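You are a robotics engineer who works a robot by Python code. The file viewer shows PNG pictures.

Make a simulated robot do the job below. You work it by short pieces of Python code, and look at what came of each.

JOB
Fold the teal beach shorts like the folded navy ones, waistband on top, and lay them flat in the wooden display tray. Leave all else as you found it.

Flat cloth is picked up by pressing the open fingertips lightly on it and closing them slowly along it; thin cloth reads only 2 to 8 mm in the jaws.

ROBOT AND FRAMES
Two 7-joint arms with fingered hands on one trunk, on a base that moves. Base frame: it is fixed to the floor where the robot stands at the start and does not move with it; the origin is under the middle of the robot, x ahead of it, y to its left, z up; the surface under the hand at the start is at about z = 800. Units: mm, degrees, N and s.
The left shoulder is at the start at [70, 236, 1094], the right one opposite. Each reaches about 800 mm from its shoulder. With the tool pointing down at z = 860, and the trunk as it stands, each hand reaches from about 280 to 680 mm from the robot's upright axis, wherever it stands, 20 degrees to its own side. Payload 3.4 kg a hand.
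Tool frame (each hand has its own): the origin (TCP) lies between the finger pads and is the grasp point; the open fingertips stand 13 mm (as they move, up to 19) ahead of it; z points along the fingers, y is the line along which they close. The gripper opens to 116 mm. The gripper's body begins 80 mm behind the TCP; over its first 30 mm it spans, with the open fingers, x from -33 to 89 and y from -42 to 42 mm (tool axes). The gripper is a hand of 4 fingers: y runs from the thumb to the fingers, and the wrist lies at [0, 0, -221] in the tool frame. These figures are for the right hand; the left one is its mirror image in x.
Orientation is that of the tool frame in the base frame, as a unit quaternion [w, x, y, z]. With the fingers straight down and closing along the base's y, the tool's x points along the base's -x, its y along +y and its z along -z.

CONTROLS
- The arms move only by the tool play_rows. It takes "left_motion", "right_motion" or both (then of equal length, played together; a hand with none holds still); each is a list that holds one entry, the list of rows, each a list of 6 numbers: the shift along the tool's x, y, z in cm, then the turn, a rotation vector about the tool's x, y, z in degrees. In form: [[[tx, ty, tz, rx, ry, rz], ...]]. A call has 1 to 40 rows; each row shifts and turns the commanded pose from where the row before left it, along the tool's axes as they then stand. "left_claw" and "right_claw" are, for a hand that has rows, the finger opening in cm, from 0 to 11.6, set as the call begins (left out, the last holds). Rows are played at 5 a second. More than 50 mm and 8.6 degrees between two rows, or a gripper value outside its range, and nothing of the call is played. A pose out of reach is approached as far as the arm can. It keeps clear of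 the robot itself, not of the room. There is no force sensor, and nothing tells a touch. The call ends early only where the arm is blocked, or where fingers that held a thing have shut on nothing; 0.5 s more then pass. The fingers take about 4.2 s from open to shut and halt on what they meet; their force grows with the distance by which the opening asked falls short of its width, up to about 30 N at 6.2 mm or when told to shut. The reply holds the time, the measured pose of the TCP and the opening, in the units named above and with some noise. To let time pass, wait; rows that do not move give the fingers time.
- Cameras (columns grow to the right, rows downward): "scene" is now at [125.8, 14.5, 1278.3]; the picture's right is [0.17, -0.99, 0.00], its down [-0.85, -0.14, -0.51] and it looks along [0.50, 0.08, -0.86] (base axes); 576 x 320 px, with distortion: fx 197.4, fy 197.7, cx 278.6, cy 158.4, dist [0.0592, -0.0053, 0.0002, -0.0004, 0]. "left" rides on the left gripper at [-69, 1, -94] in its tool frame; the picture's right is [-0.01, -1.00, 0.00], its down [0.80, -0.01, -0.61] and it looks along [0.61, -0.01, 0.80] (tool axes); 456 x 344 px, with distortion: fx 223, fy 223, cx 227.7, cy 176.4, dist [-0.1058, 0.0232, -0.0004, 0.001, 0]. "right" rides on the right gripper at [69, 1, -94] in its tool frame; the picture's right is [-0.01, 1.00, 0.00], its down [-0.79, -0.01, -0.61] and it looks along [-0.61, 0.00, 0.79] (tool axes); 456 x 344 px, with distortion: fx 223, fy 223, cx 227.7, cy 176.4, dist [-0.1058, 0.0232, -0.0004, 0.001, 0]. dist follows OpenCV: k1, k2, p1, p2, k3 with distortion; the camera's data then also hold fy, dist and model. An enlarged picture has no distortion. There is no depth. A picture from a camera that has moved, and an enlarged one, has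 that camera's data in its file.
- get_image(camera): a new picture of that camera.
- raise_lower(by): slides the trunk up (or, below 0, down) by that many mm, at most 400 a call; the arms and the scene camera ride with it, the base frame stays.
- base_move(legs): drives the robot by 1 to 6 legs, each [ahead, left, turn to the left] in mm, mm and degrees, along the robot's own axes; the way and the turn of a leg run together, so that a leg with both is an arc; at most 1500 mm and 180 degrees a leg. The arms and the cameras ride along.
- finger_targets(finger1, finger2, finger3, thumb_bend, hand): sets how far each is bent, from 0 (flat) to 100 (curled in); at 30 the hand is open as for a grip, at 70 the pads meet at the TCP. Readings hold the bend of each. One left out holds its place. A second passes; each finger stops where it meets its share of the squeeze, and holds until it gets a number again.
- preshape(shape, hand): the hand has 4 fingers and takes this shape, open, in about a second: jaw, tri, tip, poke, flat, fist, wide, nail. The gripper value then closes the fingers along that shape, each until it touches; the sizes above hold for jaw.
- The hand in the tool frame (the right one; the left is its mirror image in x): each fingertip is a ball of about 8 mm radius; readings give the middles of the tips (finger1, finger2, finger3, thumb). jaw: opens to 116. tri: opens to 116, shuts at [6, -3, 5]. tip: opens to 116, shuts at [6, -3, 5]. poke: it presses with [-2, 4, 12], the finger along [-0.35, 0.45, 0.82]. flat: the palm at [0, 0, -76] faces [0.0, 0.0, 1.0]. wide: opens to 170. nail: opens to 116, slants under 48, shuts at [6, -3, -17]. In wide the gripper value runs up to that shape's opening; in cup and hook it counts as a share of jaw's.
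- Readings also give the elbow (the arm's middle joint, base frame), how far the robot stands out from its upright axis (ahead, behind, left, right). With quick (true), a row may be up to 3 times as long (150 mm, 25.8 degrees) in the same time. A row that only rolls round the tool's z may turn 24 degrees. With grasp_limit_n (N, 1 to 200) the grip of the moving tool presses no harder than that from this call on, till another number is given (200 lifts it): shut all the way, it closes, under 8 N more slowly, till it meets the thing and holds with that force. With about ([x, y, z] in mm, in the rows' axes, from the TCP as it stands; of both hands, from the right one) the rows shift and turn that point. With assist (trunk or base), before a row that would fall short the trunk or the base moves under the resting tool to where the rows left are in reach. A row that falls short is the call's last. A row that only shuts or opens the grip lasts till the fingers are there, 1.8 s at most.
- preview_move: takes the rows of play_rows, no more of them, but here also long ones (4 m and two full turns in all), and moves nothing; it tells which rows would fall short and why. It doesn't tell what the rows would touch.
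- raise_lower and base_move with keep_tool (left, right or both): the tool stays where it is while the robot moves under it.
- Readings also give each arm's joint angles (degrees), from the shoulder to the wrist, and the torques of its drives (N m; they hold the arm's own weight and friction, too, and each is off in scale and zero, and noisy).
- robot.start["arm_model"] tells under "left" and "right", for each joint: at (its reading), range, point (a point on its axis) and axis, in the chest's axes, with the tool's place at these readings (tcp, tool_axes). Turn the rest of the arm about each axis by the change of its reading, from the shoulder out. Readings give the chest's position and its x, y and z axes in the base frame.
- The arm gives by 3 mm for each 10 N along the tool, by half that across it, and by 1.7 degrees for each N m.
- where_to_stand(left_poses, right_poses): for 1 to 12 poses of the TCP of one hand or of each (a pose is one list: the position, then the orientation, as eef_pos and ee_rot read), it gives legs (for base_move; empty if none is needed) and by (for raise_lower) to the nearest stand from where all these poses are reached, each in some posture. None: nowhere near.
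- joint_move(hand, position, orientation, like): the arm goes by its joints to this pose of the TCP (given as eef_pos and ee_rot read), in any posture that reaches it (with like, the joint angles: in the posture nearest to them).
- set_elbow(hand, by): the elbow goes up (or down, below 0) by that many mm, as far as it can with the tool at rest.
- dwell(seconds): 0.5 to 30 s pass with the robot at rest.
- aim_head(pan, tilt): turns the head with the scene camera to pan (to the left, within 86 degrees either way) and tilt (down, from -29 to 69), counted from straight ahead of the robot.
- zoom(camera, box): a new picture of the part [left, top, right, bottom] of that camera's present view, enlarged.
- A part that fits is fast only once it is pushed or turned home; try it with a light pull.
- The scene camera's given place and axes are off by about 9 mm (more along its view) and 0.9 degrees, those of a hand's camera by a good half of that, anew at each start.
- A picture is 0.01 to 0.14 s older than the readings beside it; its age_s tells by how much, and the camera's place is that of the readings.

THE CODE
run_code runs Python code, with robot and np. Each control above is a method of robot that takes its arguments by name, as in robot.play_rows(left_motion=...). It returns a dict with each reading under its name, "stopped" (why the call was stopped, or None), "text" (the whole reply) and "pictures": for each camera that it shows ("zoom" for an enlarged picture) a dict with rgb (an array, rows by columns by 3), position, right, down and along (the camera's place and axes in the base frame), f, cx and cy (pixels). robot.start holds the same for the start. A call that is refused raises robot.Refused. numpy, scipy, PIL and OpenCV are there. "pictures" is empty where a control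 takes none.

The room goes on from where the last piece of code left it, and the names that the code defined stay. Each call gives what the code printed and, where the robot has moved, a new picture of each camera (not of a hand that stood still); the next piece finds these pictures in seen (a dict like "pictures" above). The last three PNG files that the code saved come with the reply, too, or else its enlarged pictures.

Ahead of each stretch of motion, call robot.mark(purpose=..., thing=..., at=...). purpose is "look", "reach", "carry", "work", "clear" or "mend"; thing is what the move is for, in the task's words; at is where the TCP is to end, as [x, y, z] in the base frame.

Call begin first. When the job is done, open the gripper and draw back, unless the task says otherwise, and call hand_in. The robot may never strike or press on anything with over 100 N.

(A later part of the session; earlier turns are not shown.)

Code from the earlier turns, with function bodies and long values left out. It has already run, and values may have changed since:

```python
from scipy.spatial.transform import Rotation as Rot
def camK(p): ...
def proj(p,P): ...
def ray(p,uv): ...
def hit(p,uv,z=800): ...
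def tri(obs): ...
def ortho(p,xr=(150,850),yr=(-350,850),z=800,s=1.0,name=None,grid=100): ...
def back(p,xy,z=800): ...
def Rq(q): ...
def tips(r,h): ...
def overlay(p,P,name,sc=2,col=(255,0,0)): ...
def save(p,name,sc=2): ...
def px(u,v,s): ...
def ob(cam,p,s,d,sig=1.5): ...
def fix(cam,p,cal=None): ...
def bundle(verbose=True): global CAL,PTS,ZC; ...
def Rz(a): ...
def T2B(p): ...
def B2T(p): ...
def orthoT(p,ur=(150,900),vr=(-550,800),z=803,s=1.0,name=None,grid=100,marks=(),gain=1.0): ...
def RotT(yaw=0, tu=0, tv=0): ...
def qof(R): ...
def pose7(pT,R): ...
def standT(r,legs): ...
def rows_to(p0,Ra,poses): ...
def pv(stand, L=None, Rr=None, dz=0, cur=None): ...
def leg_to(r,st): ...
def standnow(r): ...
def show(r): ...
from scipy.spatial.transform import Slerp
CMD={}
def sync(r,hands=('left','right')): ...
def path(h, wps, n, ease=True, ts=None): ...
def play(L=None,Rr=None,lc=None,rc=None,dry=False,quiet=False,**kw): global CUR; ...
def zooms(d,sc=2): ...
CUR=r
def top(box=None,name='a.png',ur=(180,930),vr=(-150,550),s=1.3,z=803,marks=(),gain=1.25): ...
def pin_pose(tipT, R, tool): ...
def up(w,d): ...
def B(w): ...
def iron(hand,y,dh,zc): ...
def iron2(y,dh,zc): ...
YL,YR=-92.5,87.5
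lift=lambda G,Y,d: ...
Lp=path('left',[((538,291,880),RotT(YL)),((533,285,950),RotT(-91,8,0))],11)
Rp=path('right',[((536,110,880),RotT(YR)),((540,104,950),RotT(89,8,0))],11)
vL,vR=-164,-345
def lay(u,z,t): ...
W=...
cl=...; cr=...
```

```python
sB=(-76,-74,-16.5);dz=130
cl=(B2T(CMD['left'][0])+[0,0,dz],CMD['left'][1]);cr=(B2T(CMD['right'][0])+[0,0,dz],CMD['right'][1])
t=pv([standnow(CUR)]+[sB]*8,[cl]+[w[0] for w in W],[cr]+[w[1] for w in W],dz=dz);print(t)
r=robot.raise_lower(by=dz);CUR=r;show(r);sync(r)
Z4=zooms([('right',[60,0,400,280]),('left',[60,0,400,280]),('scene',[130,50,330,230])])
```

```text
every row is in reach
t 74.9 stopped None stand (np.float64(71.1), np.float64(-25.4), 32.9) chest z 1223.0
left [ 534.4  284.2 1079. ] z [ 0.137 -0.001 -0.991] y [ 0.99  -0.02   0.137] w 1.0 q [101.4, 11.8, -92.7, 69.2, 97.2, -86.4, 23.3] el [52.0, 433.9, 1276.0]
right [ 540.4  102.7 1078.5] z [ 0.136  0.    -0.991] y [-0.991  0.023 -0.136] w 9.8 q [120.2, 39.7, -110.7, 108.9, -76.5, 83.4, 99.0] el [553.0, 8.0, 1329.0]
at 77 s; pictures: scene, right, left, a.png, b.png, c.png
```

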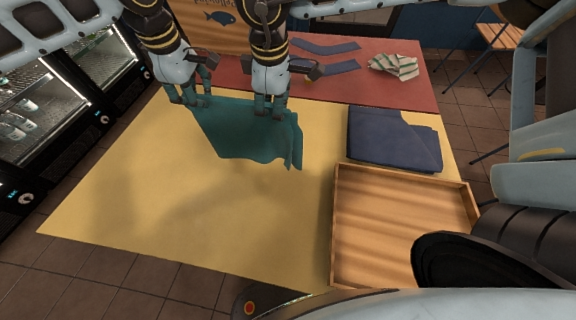

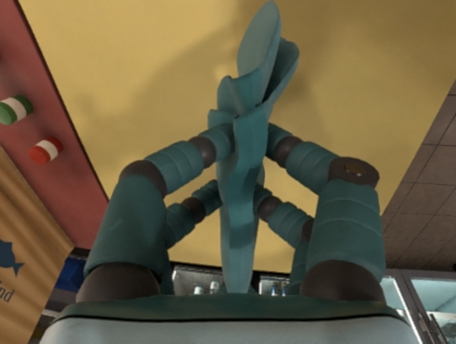

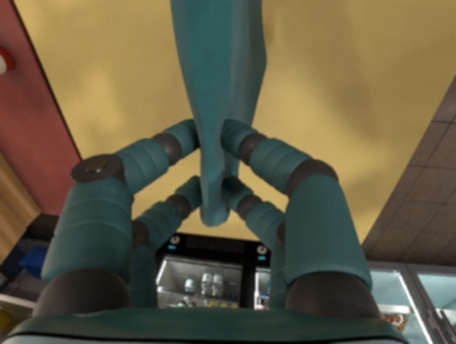

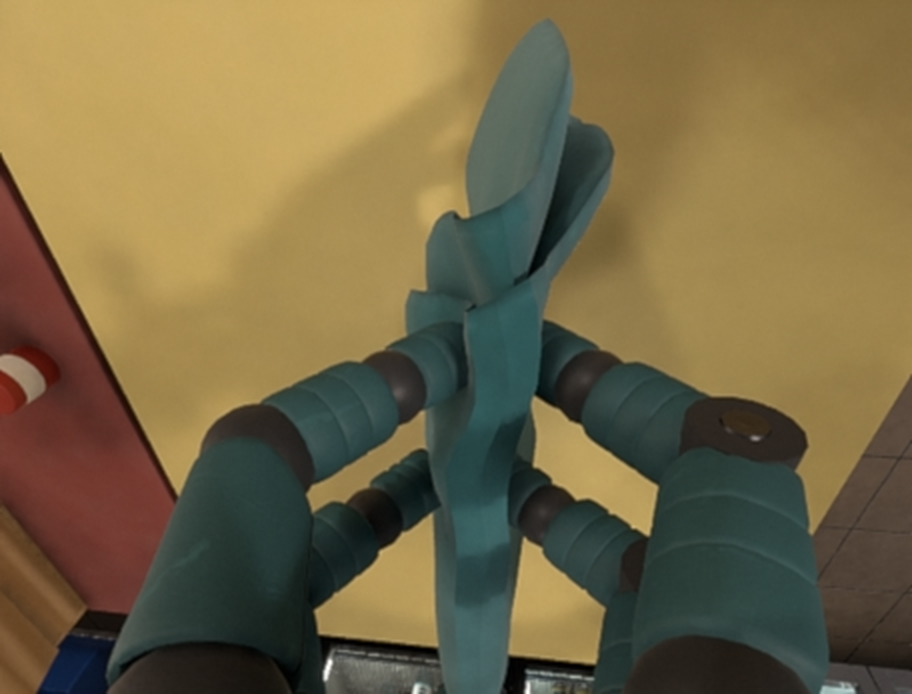

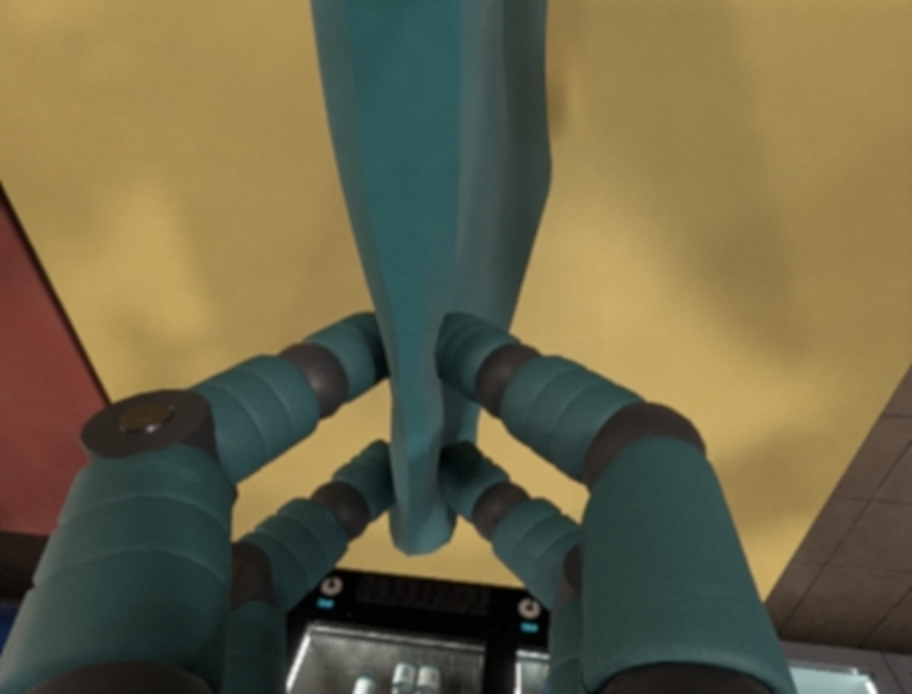

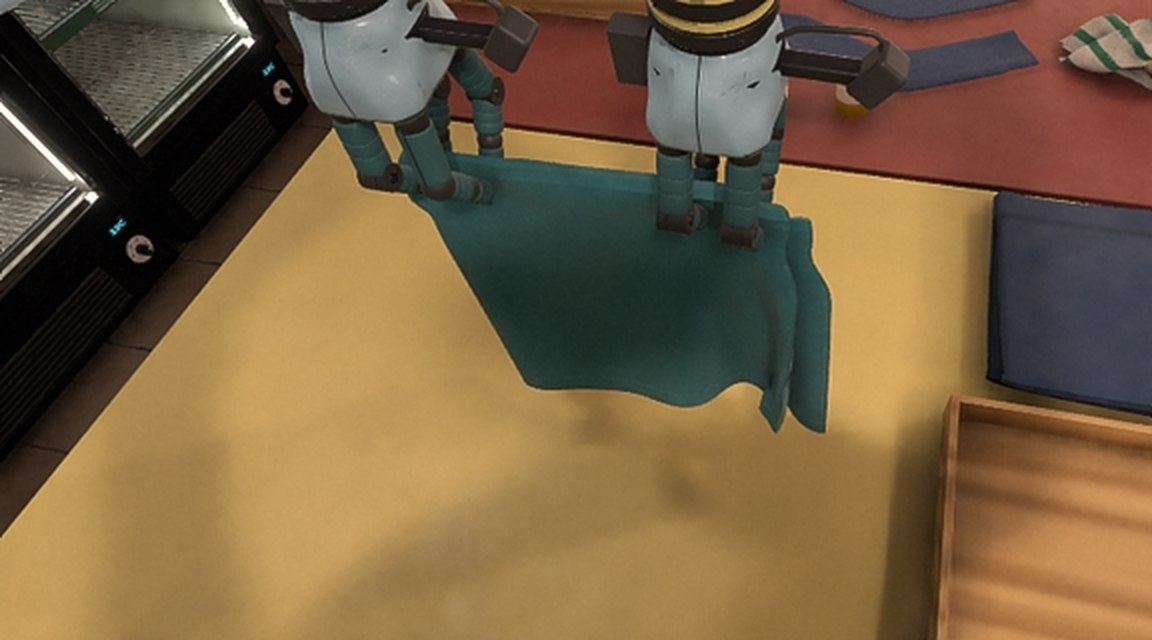

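```python
r=robot.base_move(legs=[leg_to(CUR,sB)]);CUR=r;show(r);sync(r)
def pair_path(goal,n,ease=True):
    # move both hands as one body: midpoint on a line, yaw evenly
    pl,pr=B2T(CMD['left'][0]),B2T(CMD['right'][0]);gl,gr=np.array(goal[0][0],float),np.array(goal[1][0],float)
    m0,m1=(pl+pr)/2,(gl+gr)/2;d0,d1=(pl-pr)/2,(gl-gr)/2
    a0,a1=np.arctan2(d0[1],d0[0]),np.arctan2(d1[1],d1[0]);r0,r1_=np.hypot(*d0[:2]),np.hypot(*d1[:2])
    s=np.arange(1,n+1)/n;s=np.clip(.4*s+.6*(3*s**2-2*s**3),0,1)
    out=[[],[]]
    for k,(h,g,sg) in enumerate((('left',goal[0],1),('right',goal[1],-1))):
        sl=Slerp([0,1],Rot.from_matrix([CMD[h][1],g[1]]))
        for t in s:
            a=a0+(a1-a0)*t;rr=r0+(r1_-r0)*t
            d=np.array([rr*np.cos(a),rr*np.sin(a),d0[2]+(d1[2]-d0[2])*t])
            out[k].append((T2B(m0+(m1-m0)*t+sg*d),sl(t).as_matrix()))
    return out
if r['stopped'] is None:
    Lp,Rp=pair_path(lay(545,1072,16),15)
    if play(Lp,Rp,dry=True):
        r=play(Lp,Rp)
        r=robot.aim_head(pan=0,tilt=55);CUR=r
```

```text
t 80.7 stopped None stand (np.float64(-73.8), np.float64(-70.7), -16.3) chest z 1223.0
left [ 460.4 -224.  1079. ] z [ 0.086 -0.104 -0.991] y [ 0.631 -0.764  0.135] w 1.0 q [101.4, 11.7, -92.7, 69.2, 97.2, -86.4, 23.5] el [269.0, 201.0, 1276.0]
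right [ 326.3 -346.5 1078.6] z [ 0.088 -0.106 -0.99 ] y [-0.626  0.767 -0.138] w 9.6 q [120.2, 39.8, -110.7, 108.8, -76.5, 83.5, 98.7] el [269.0, -457.0, 1329.0]
every row is in reach
t 85.0 stopped None stand (np.float64(-73.9), np.float64(-70.8), -16.3) chest z 1222.0
left [ 540.9 -163.7 1071.9] z [ 0.275 -0.005 -0.962] y [ 0.962 -0.002  0.275] w 1.2 q [102.7, 16.2, -98.2, 66.9, 88.2, -84.0, 66.9] el [263.0, 222.0, 1278.0]
right [ 549.7 -343.8 1072.4] z [ 0.274  0.004 -0.962] y [-0.962  0.005 -0.274] w 8.6 q [101.4, 6.6, -102.1, 39.9, -78.9, 76.4, 16.6] el [322.0, -300.0, 1271.0]
at 87 s; pictures: scene, right, left
```

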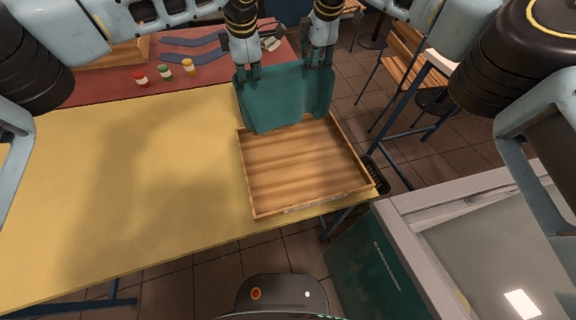

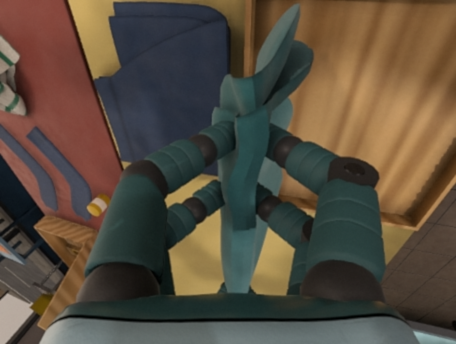

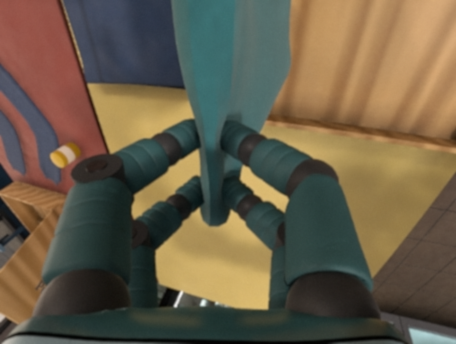

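```python
Z5=zooms([('scene',[220,50,390,225]),('right',[180,0,456,240]),('left',[150,0,456,200])],3)
def mark_up(p,P,name,sc): overlay(p,P,name,sc)
tr=[PTS[k] for k in ['trFL','trFR','trNL','trNR']]
overlay(fix('scene',Z5[0]),tr,'a.png',3);overlay(fix('right',Z5[1]),tr,'b.png',2);overlay(fix('left',Z5[2]),tr,'c.png',2)
```

```text
at 87 s; pictures: a.png, b.png, c.png
```

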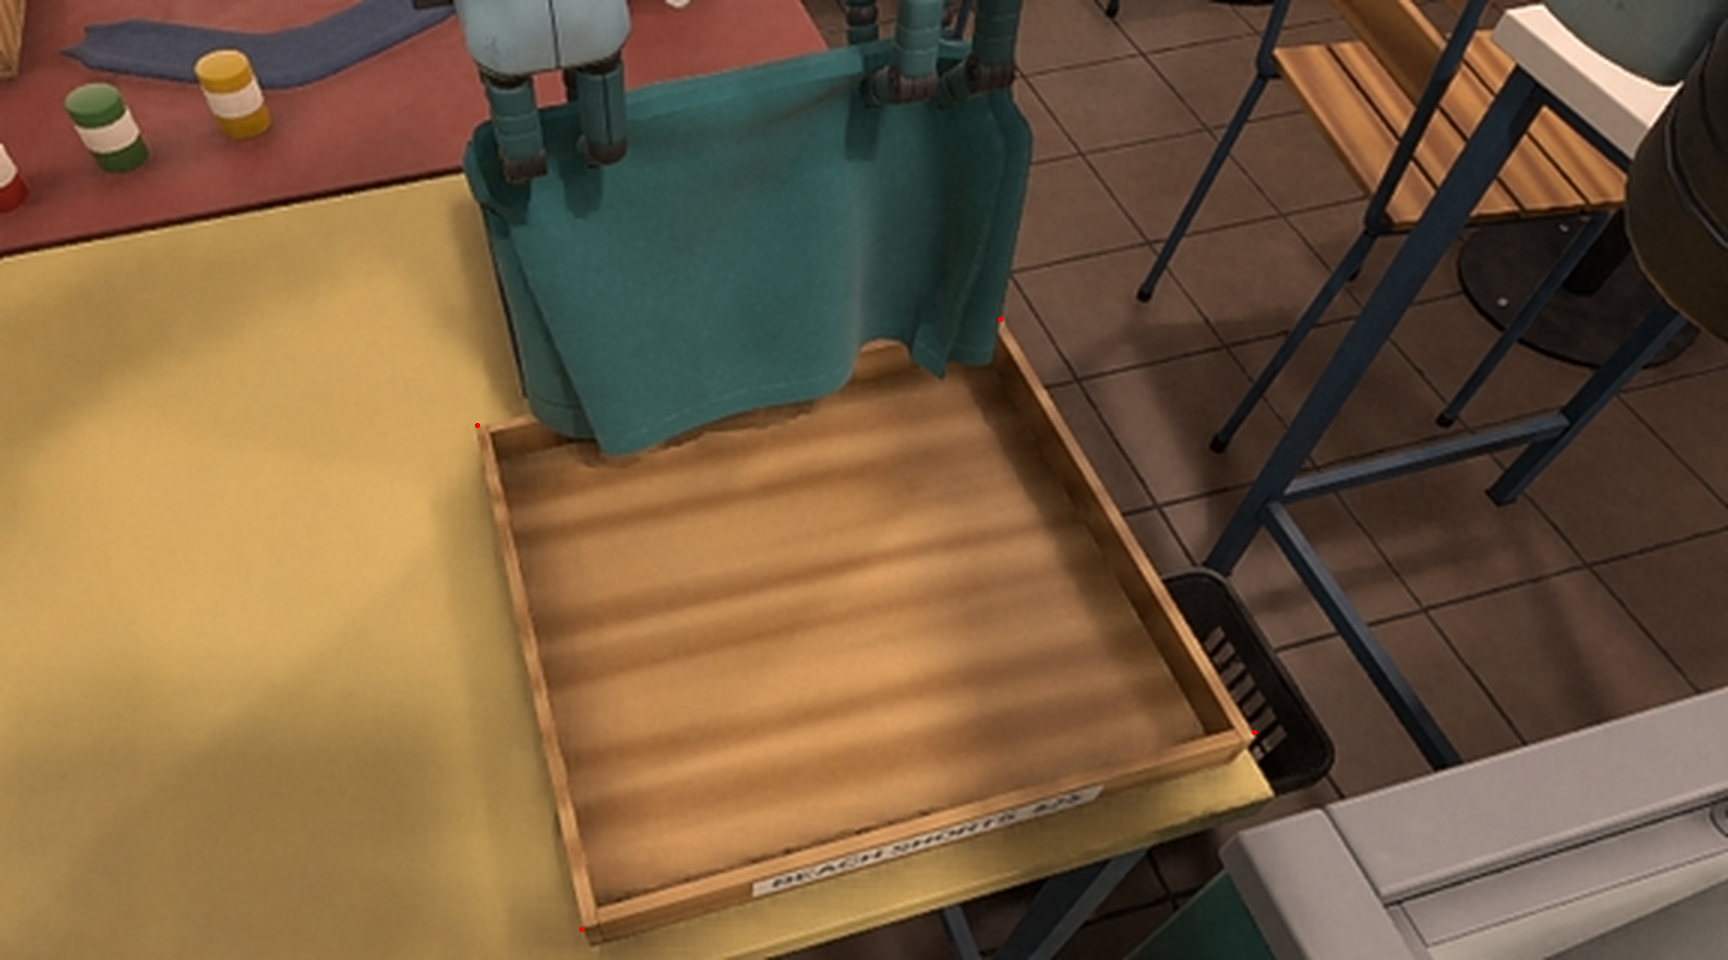

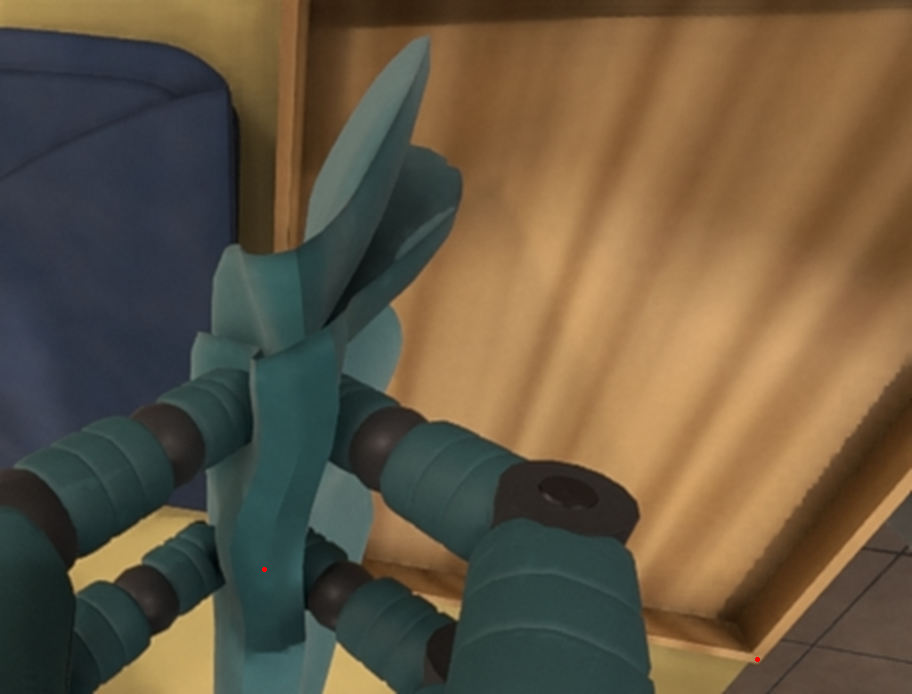

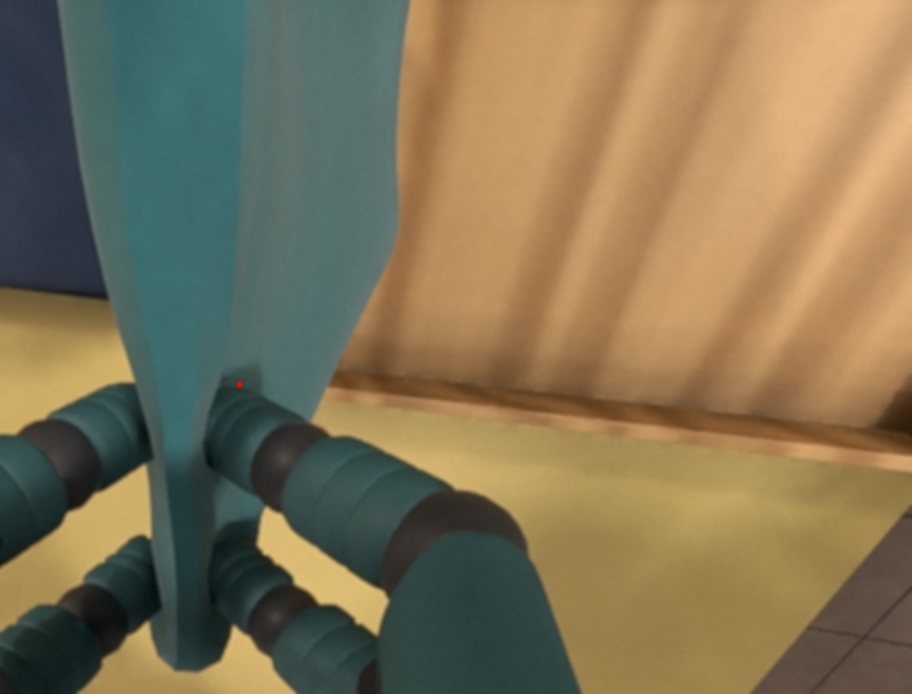

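```python
a,b=fix('scene',Z5[0]),fix('right',Z5[1])
for ua,ub in [((942,378),(460,175)),((992,362),(428,38)),((942,378),(430,148))]:
    P,e=tri([(a,px(*ua,3)),(b,px(*ub,2))]);print(B2T(P).round(0),np.round(e[0],1))
print('hem inner',B2T(hit(a,px(610,455,3),868)).round(0),'hem mid',B2T(hit(a,[px(760,408,3),px(835,390,3),px(885,340,3)],868)).round(0),'waist',B2T(hit(a,[px(575,438,3),px(535,415,3)],848)).round(0))
for z_ in [800,805,810]:
    print(z_,B2T(hit(a,[px(499,457,3),px(1203,735,3)],z_)).round(0).tolist(),B2T(hit(b,px(722,612,2),z_)).round(0))
print('rim inner',B2T(hit(a,[px(490,434,3),px(597,910,3),px(1236,729,3)],835)).round(0).tolist(),B2T(hit(b,px(745,627,2),835)).round(0))
```

```text
[ 505. -380.  882.] 0.1
[ 526. -426.  863.] 1.1
[ 519. -388.  866.] 0.0
hem inner [[ 515. -165.  868.]] hem mid [[ 526. -266.  868.]
 [ 527. -317.  868.]
 [ 560. -364.  868.]] waist [[ 552. -148.  848.]
 [ 580. -127.  848.]]
800 [[593.0, -96.0, 800.0], [264.0, -461.0, 800.0]] [[257. -94. 800.]]
805 [[589.0, -97.0, 805.0], [262.0, -458.0, 805.0]] [[260. -98. 805.]]
810 [[584.0, -97.0, 810.0], [260.0, -455.0, 810.0]] [[ 264. -102.  810.]]
rim inner [[584.0, -95.0, 835.0], [250.0, -95.0, 835.0], [250.0, -460.0, 835.0]] [[ 264. -115.  835.]]
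at 87 s; pictures: none, as the robot has not moved
```

```python
W1=[lay(566,1052,22),lay(570,1028,24),lay(556,1011,26),lay(520,997,28),lay(478,971,31)]
W2=[lay(430,932,34),lay(385,886,36),lay(355,857,37),lay(335,841,38)]
Lp=path('left',[w[0] for w in W1],14);Rp=path('right',[w[1] for w in W1],14)
if play(Lp+[B(w[0]) for w in W2],Rp+[B(w[1]) for w in W2],dry=True):
    r=play(Lp,Rp)
    Z5=zooms([('scene',[220,50,390,225]),('right',[100,0,400,240]),('left',[100,0,400,240])],2)
```

```text
every row is in reach
t 90.2 stopped None stand (np.float64(-73.9), np.float64(-70.8), -16.2) chest z 1223.0
left [ 472.3 -164.5  971. ] z [ 0.516  0.003 -0.857] y [0.857 0.001 0.516] w 1.4 q [99.1, 20.5, -110.7, 98.0, 63.9, -75.1, 101.0] el [260.0, 243.0, 1255.0]
right [ 482.  -344.7  971.4] z [ 0.512  0.004 -0.859] y [-0.859  0.004 -0.512] w 8.2 q [102.1, 31.5, -116.4, 91.8, -105.7, 48.1, 53.5] el [308.0, -420.0, 1262.0]
at 91 s; pictures: scene, right, left, a.png, b.png, c.png
```

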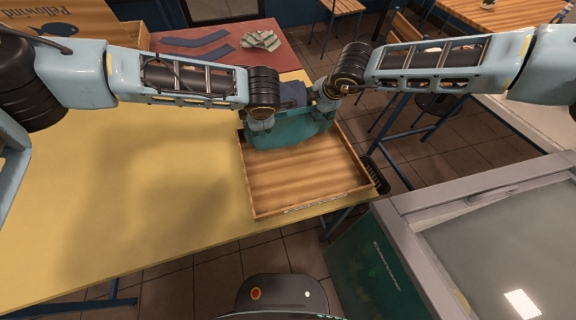

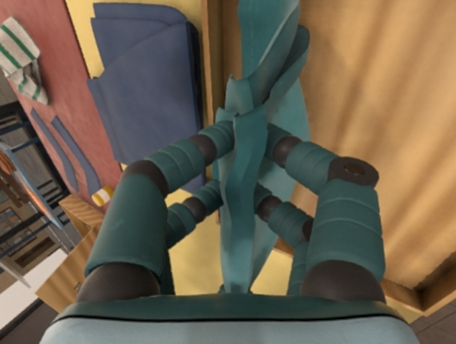

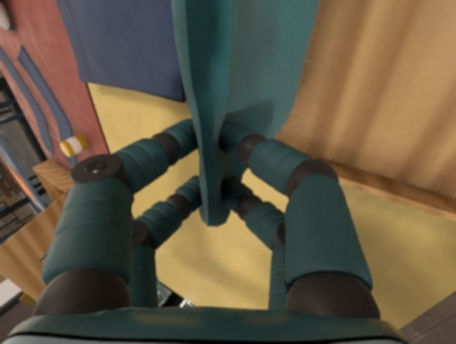

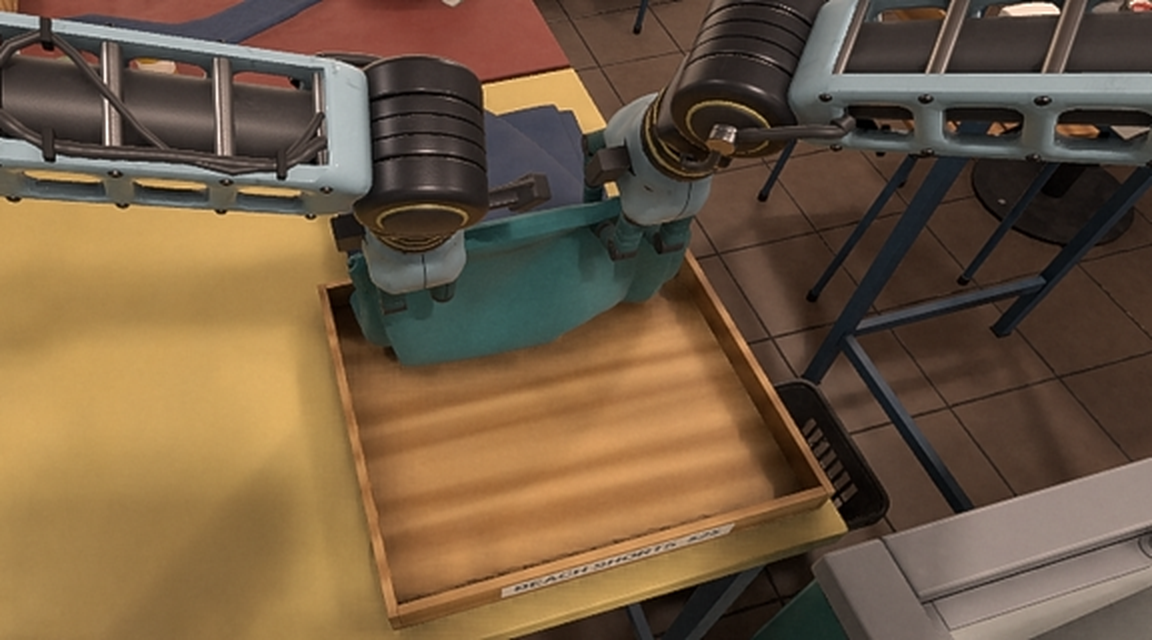

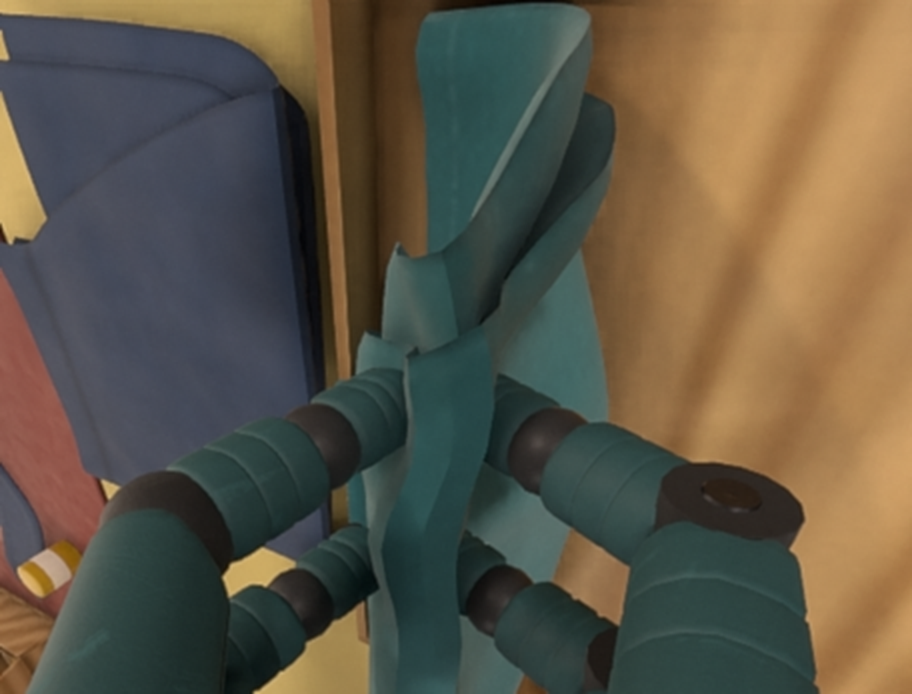

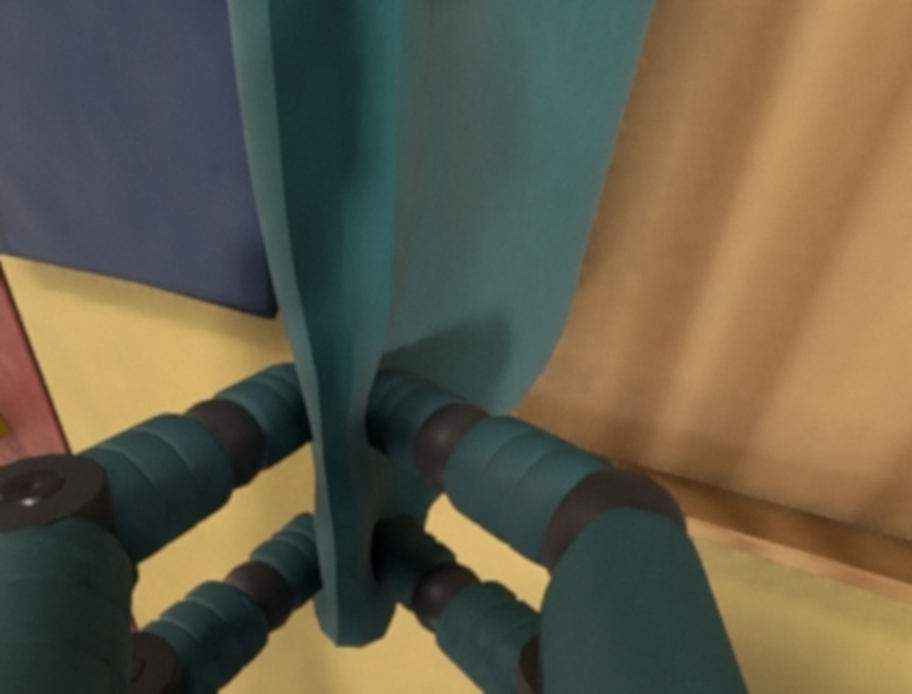

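```python
print('outer hem',B2T(hit(fix('right',Z5[1]),[px(425,15,2),px(588,12,2)],812)).round(0))
Lp=path('left',[w[0] for w in W2],12);Rp=path('right',[w[1] for w in W2],12)
if play(Lp,Rp,dry=True):
    r=play(Lp,Rp)
    for h in ['left','right']: print(B2T(CMD[h][0]).round(1),r[h+'_bend'],B2T(tips(r,h)).round(1))
    ps=top([[220,80,390,225]],ur=(200,680),vr=(-520,-40),s=2,z=815);save(ps[1],'b.png',3)
```

```text
outer hem [[ 559. -430.  812.]
 [ 500. -429.  812.]]
every row is in reach
t 93.8 stopped None stand (np.float64(-73.9), np.float64(-70.8), -16.2) chest z 1222.4
left [ 329.7 -164.7  841.2] z [ 0.618  0.001 -0.786] y [0.786 0.001 0.618] w 1.7 q [83.5, 6.0, -123.9, 108.5, 40.5, -85.8, 135.5] el [274.0, 179.0, 1175.0]
right [ 338.5 -345.   841.7] z [ 0.613  0.003 -0.79 ] y [-0.79   0.002 -0.613] w 8.2 q [81.8, 49.5, -122.2, 119.0, -161.2, 49.8, 88.7] el [263.0, -495.0, 1179.0]
[ 331. -164.  841.] [66.0, 67.0, 71.0, 71.0] [[ 343.7 -183.9  845.4]
 [ 342.8 -145.5  845.4]
 [ 328.1 -145.   835.7]
 [ 328.8 -182.7  834.7]]
[ 340. -345.  841.] [63.0, 69.0, 71.0, 70.0] [[ 326.5 -363.7  829. ]
 [ 329.4 -325.8  833.3]
 [ 344.5 -326.3  845.3]
 [ 341.2 -365.   840.2]]
at 94 s; pictures: scene, right, left, a.png, b.png
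```

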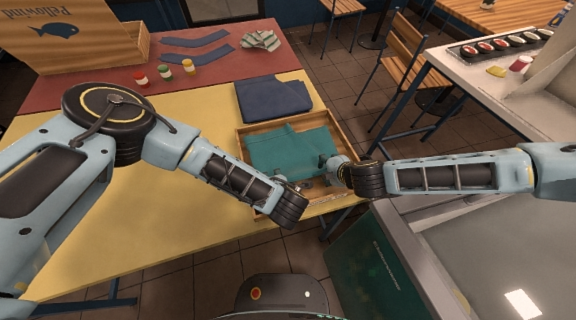

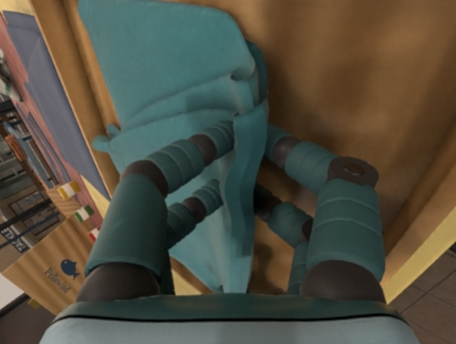

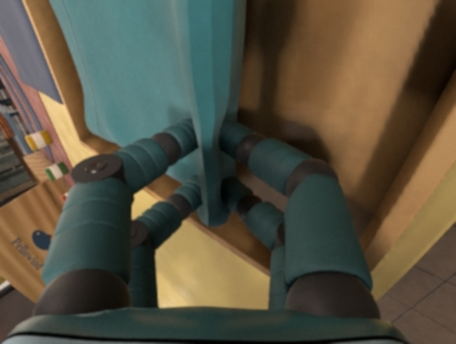

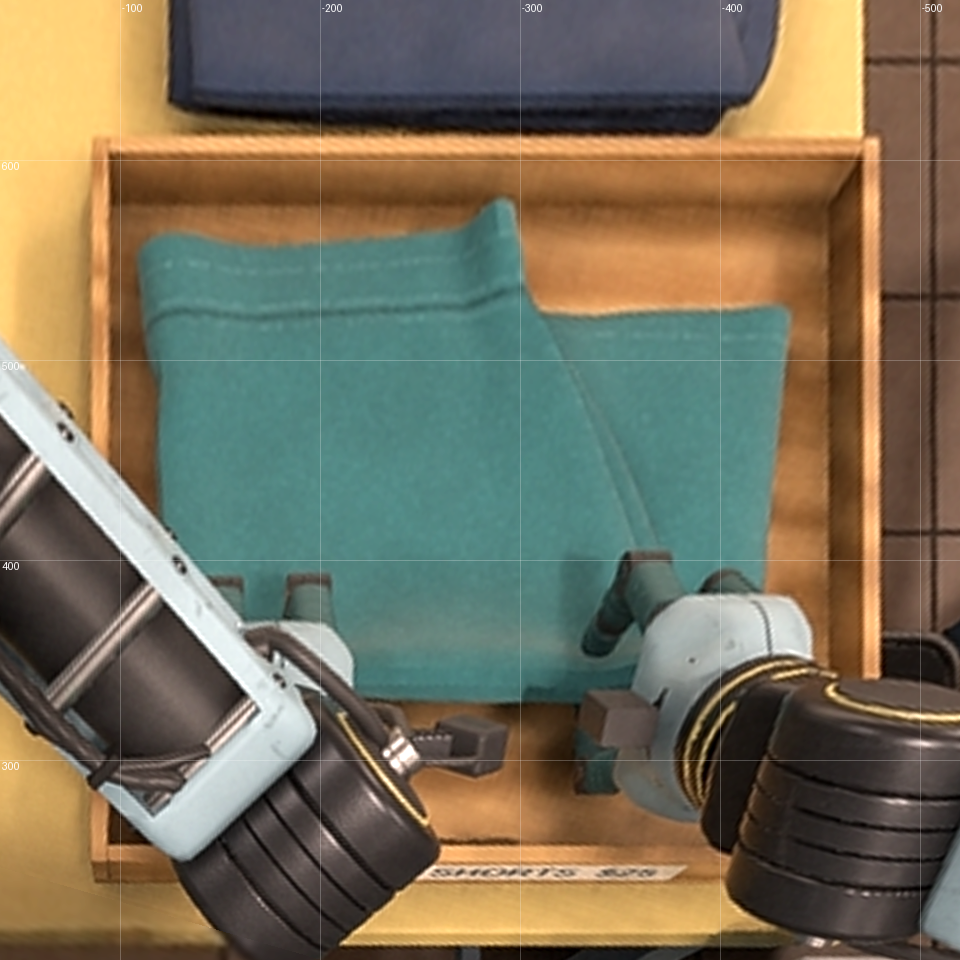

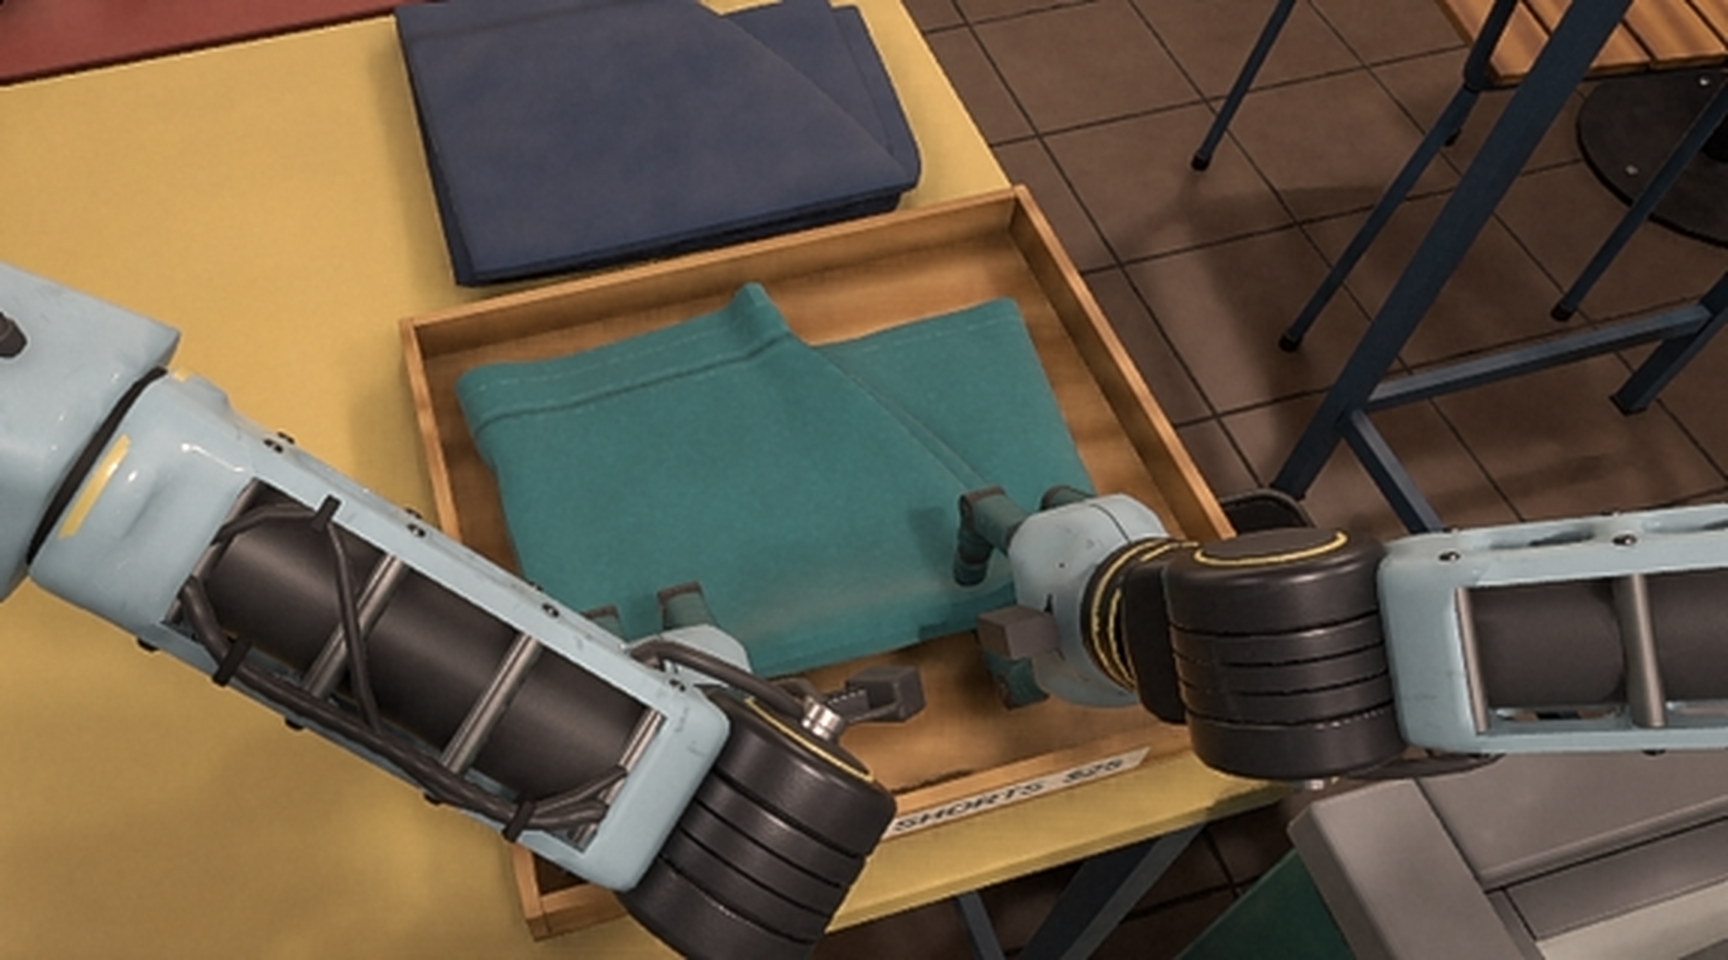

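```python
W3=[lay(336,844,37),lay(335,847,36),lay(315,876,32),lay(305,905,24),lay(305,950,12)]
ts=[.15,.32,.58,.78,1]
Lp=path('left',[w[0] for w in W3],16,ts=ts,ease=False);Rp=path('right',[w[1] for w in W3],16,ts=ts,ease=False)
if play(Lp,Rp,dry=True):
    robot.mark(purpose='clear',thing='teal beach shorts',at=[float(a) for a in T2B(W3[-1][1][0])])
    r=play(Lp,Rp,3.4,3.4)
    Z6=zooms([('scene',[220,80,390,225]),('right',[60,0,400,240]),('left',[60,0,400,240])],2)
```

```text
every row is in reach
t 97.6 stopped None stand (np.float64(-73.9), np.float64(-70.8), -16.2) chest z 1222.7
left [ 299.  -163.9  950.5] z [ 0.209 -0.004 -0.978] y [ 0.978 -0.002  0.209] w 33.6 q [92.0, 20.7, -101.8, 116.2, 75.2, -83.7, 113.6] el [262.0, 243.0, 1226.0]
right [ 308.6 -345.2  950.1] z [ 0.208  0.001 -0.978] y [-0.978  0.    -0.208] w 35.0 q [104.5, 48.7, -116.1, 120.1, -99.9, 65.2, 56.6] el [268.0, -491.0, 1260.0]
at 98 s; pictures: scene, right, left, a.png, b.png, c.png
```

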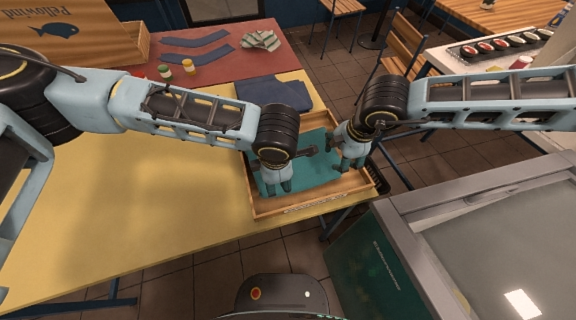

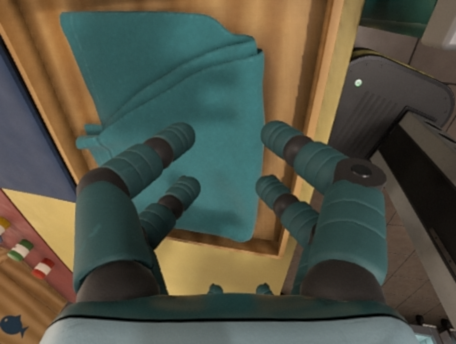

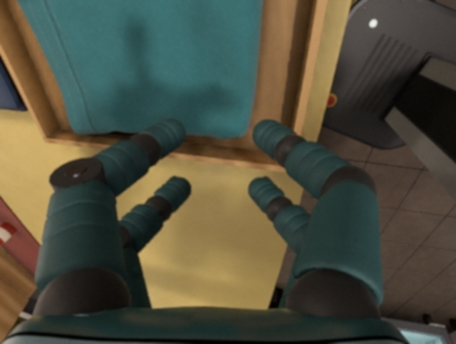

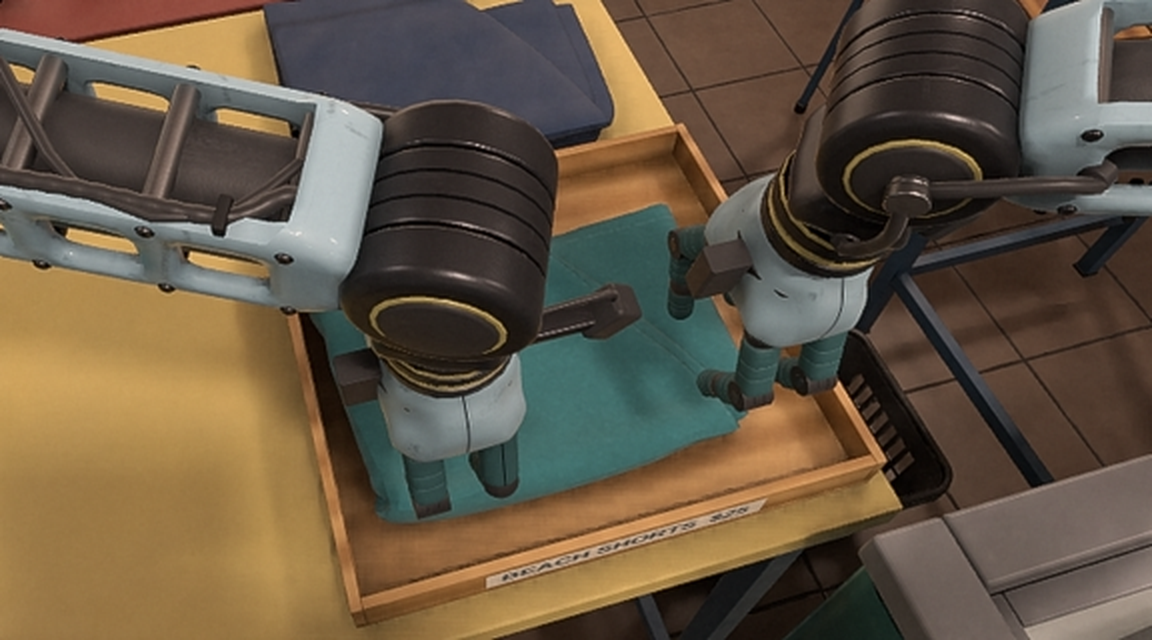

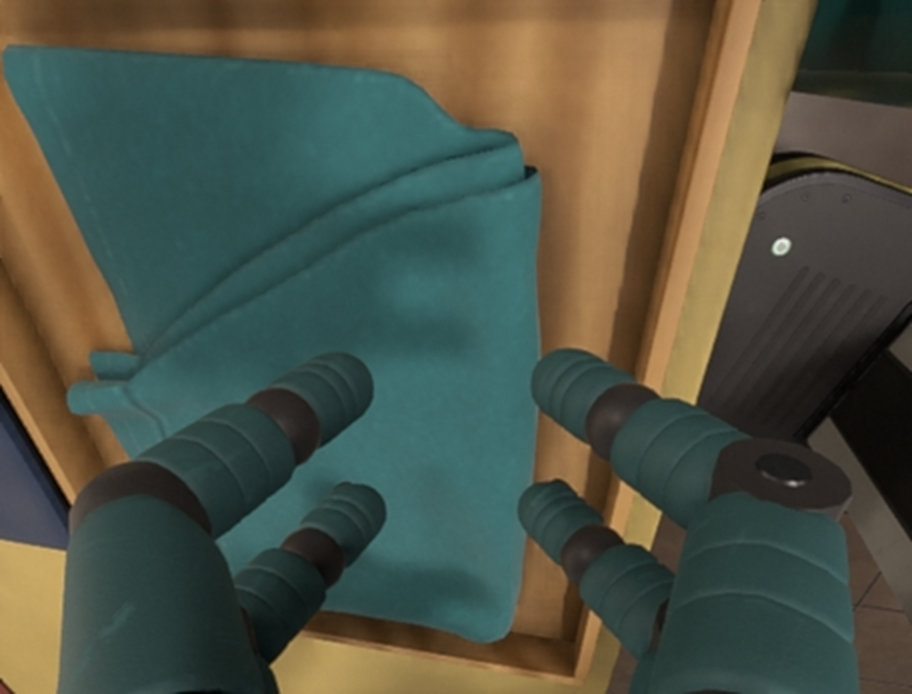

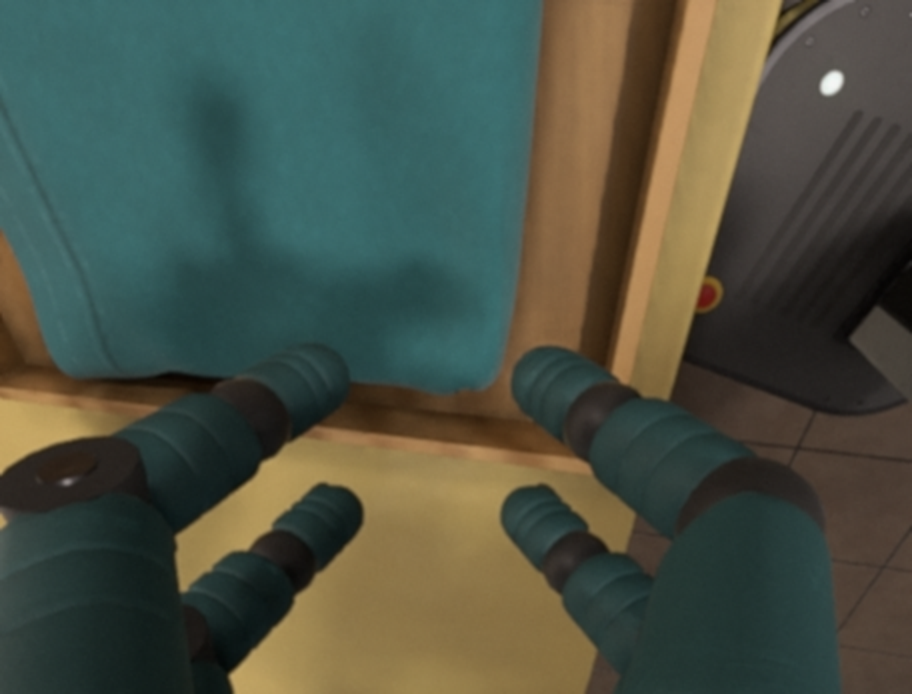

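```python
Lp=path('left',[((310,-90,1000),RotT(-86,6,0)),((340,70,1030),RotT(-80,0,0))],15)
Rp=path('right',[((300,-375,1000),RotT(88,6,0)),((285,-450,1040),RotT(84,0,0))],15)
if play(Lp,Rp,dry=True):
    robot.mark(purpose='clear',thing='teal beach shorts',at=[float(a) for a in T2B((285,-450,1040))])
    r=play(Lp,Rp,11.6,11.6)
    ps=top([[220,65,390,225]],ur=(200,940),vr=(-520,-40),s=1.4,z=815,gain=1.1);save(ps[1],'b.png',3)
    Z7=robot.zoom(camera='right',box=[0,60,330,300])['pictures']['zoom'];save(Z7,'c.png',2)
```

```text
every row is in reach
t 101.8 stopped None stand (np.float64(-73.9), np.float64(-70.8), -16.2) chest z 1222.6
left [ 339.    69.4 1029.9] z [ 0.004 -0.002 -1.   ] y [0.985 0.172 0.004] w 115.9 q [98.1, 75.7, -92.2, 133.0, 95.0, -92.4, 83.7] el [72.0, 412.0, 1235.0]
right [ 283.5 -449.9 1040.3] z [ 0.001  0.005 -1.   ] y [-0.995  0.102 -0.001] w 115.9 q [114.5, 60.7, -111.6, 109.8, -78.9, 85.7, 35.9] el [222.0, -533.0, 1278.0]
at 102 s; pictures: scene, right, left, a.png, b.png, c.png
```

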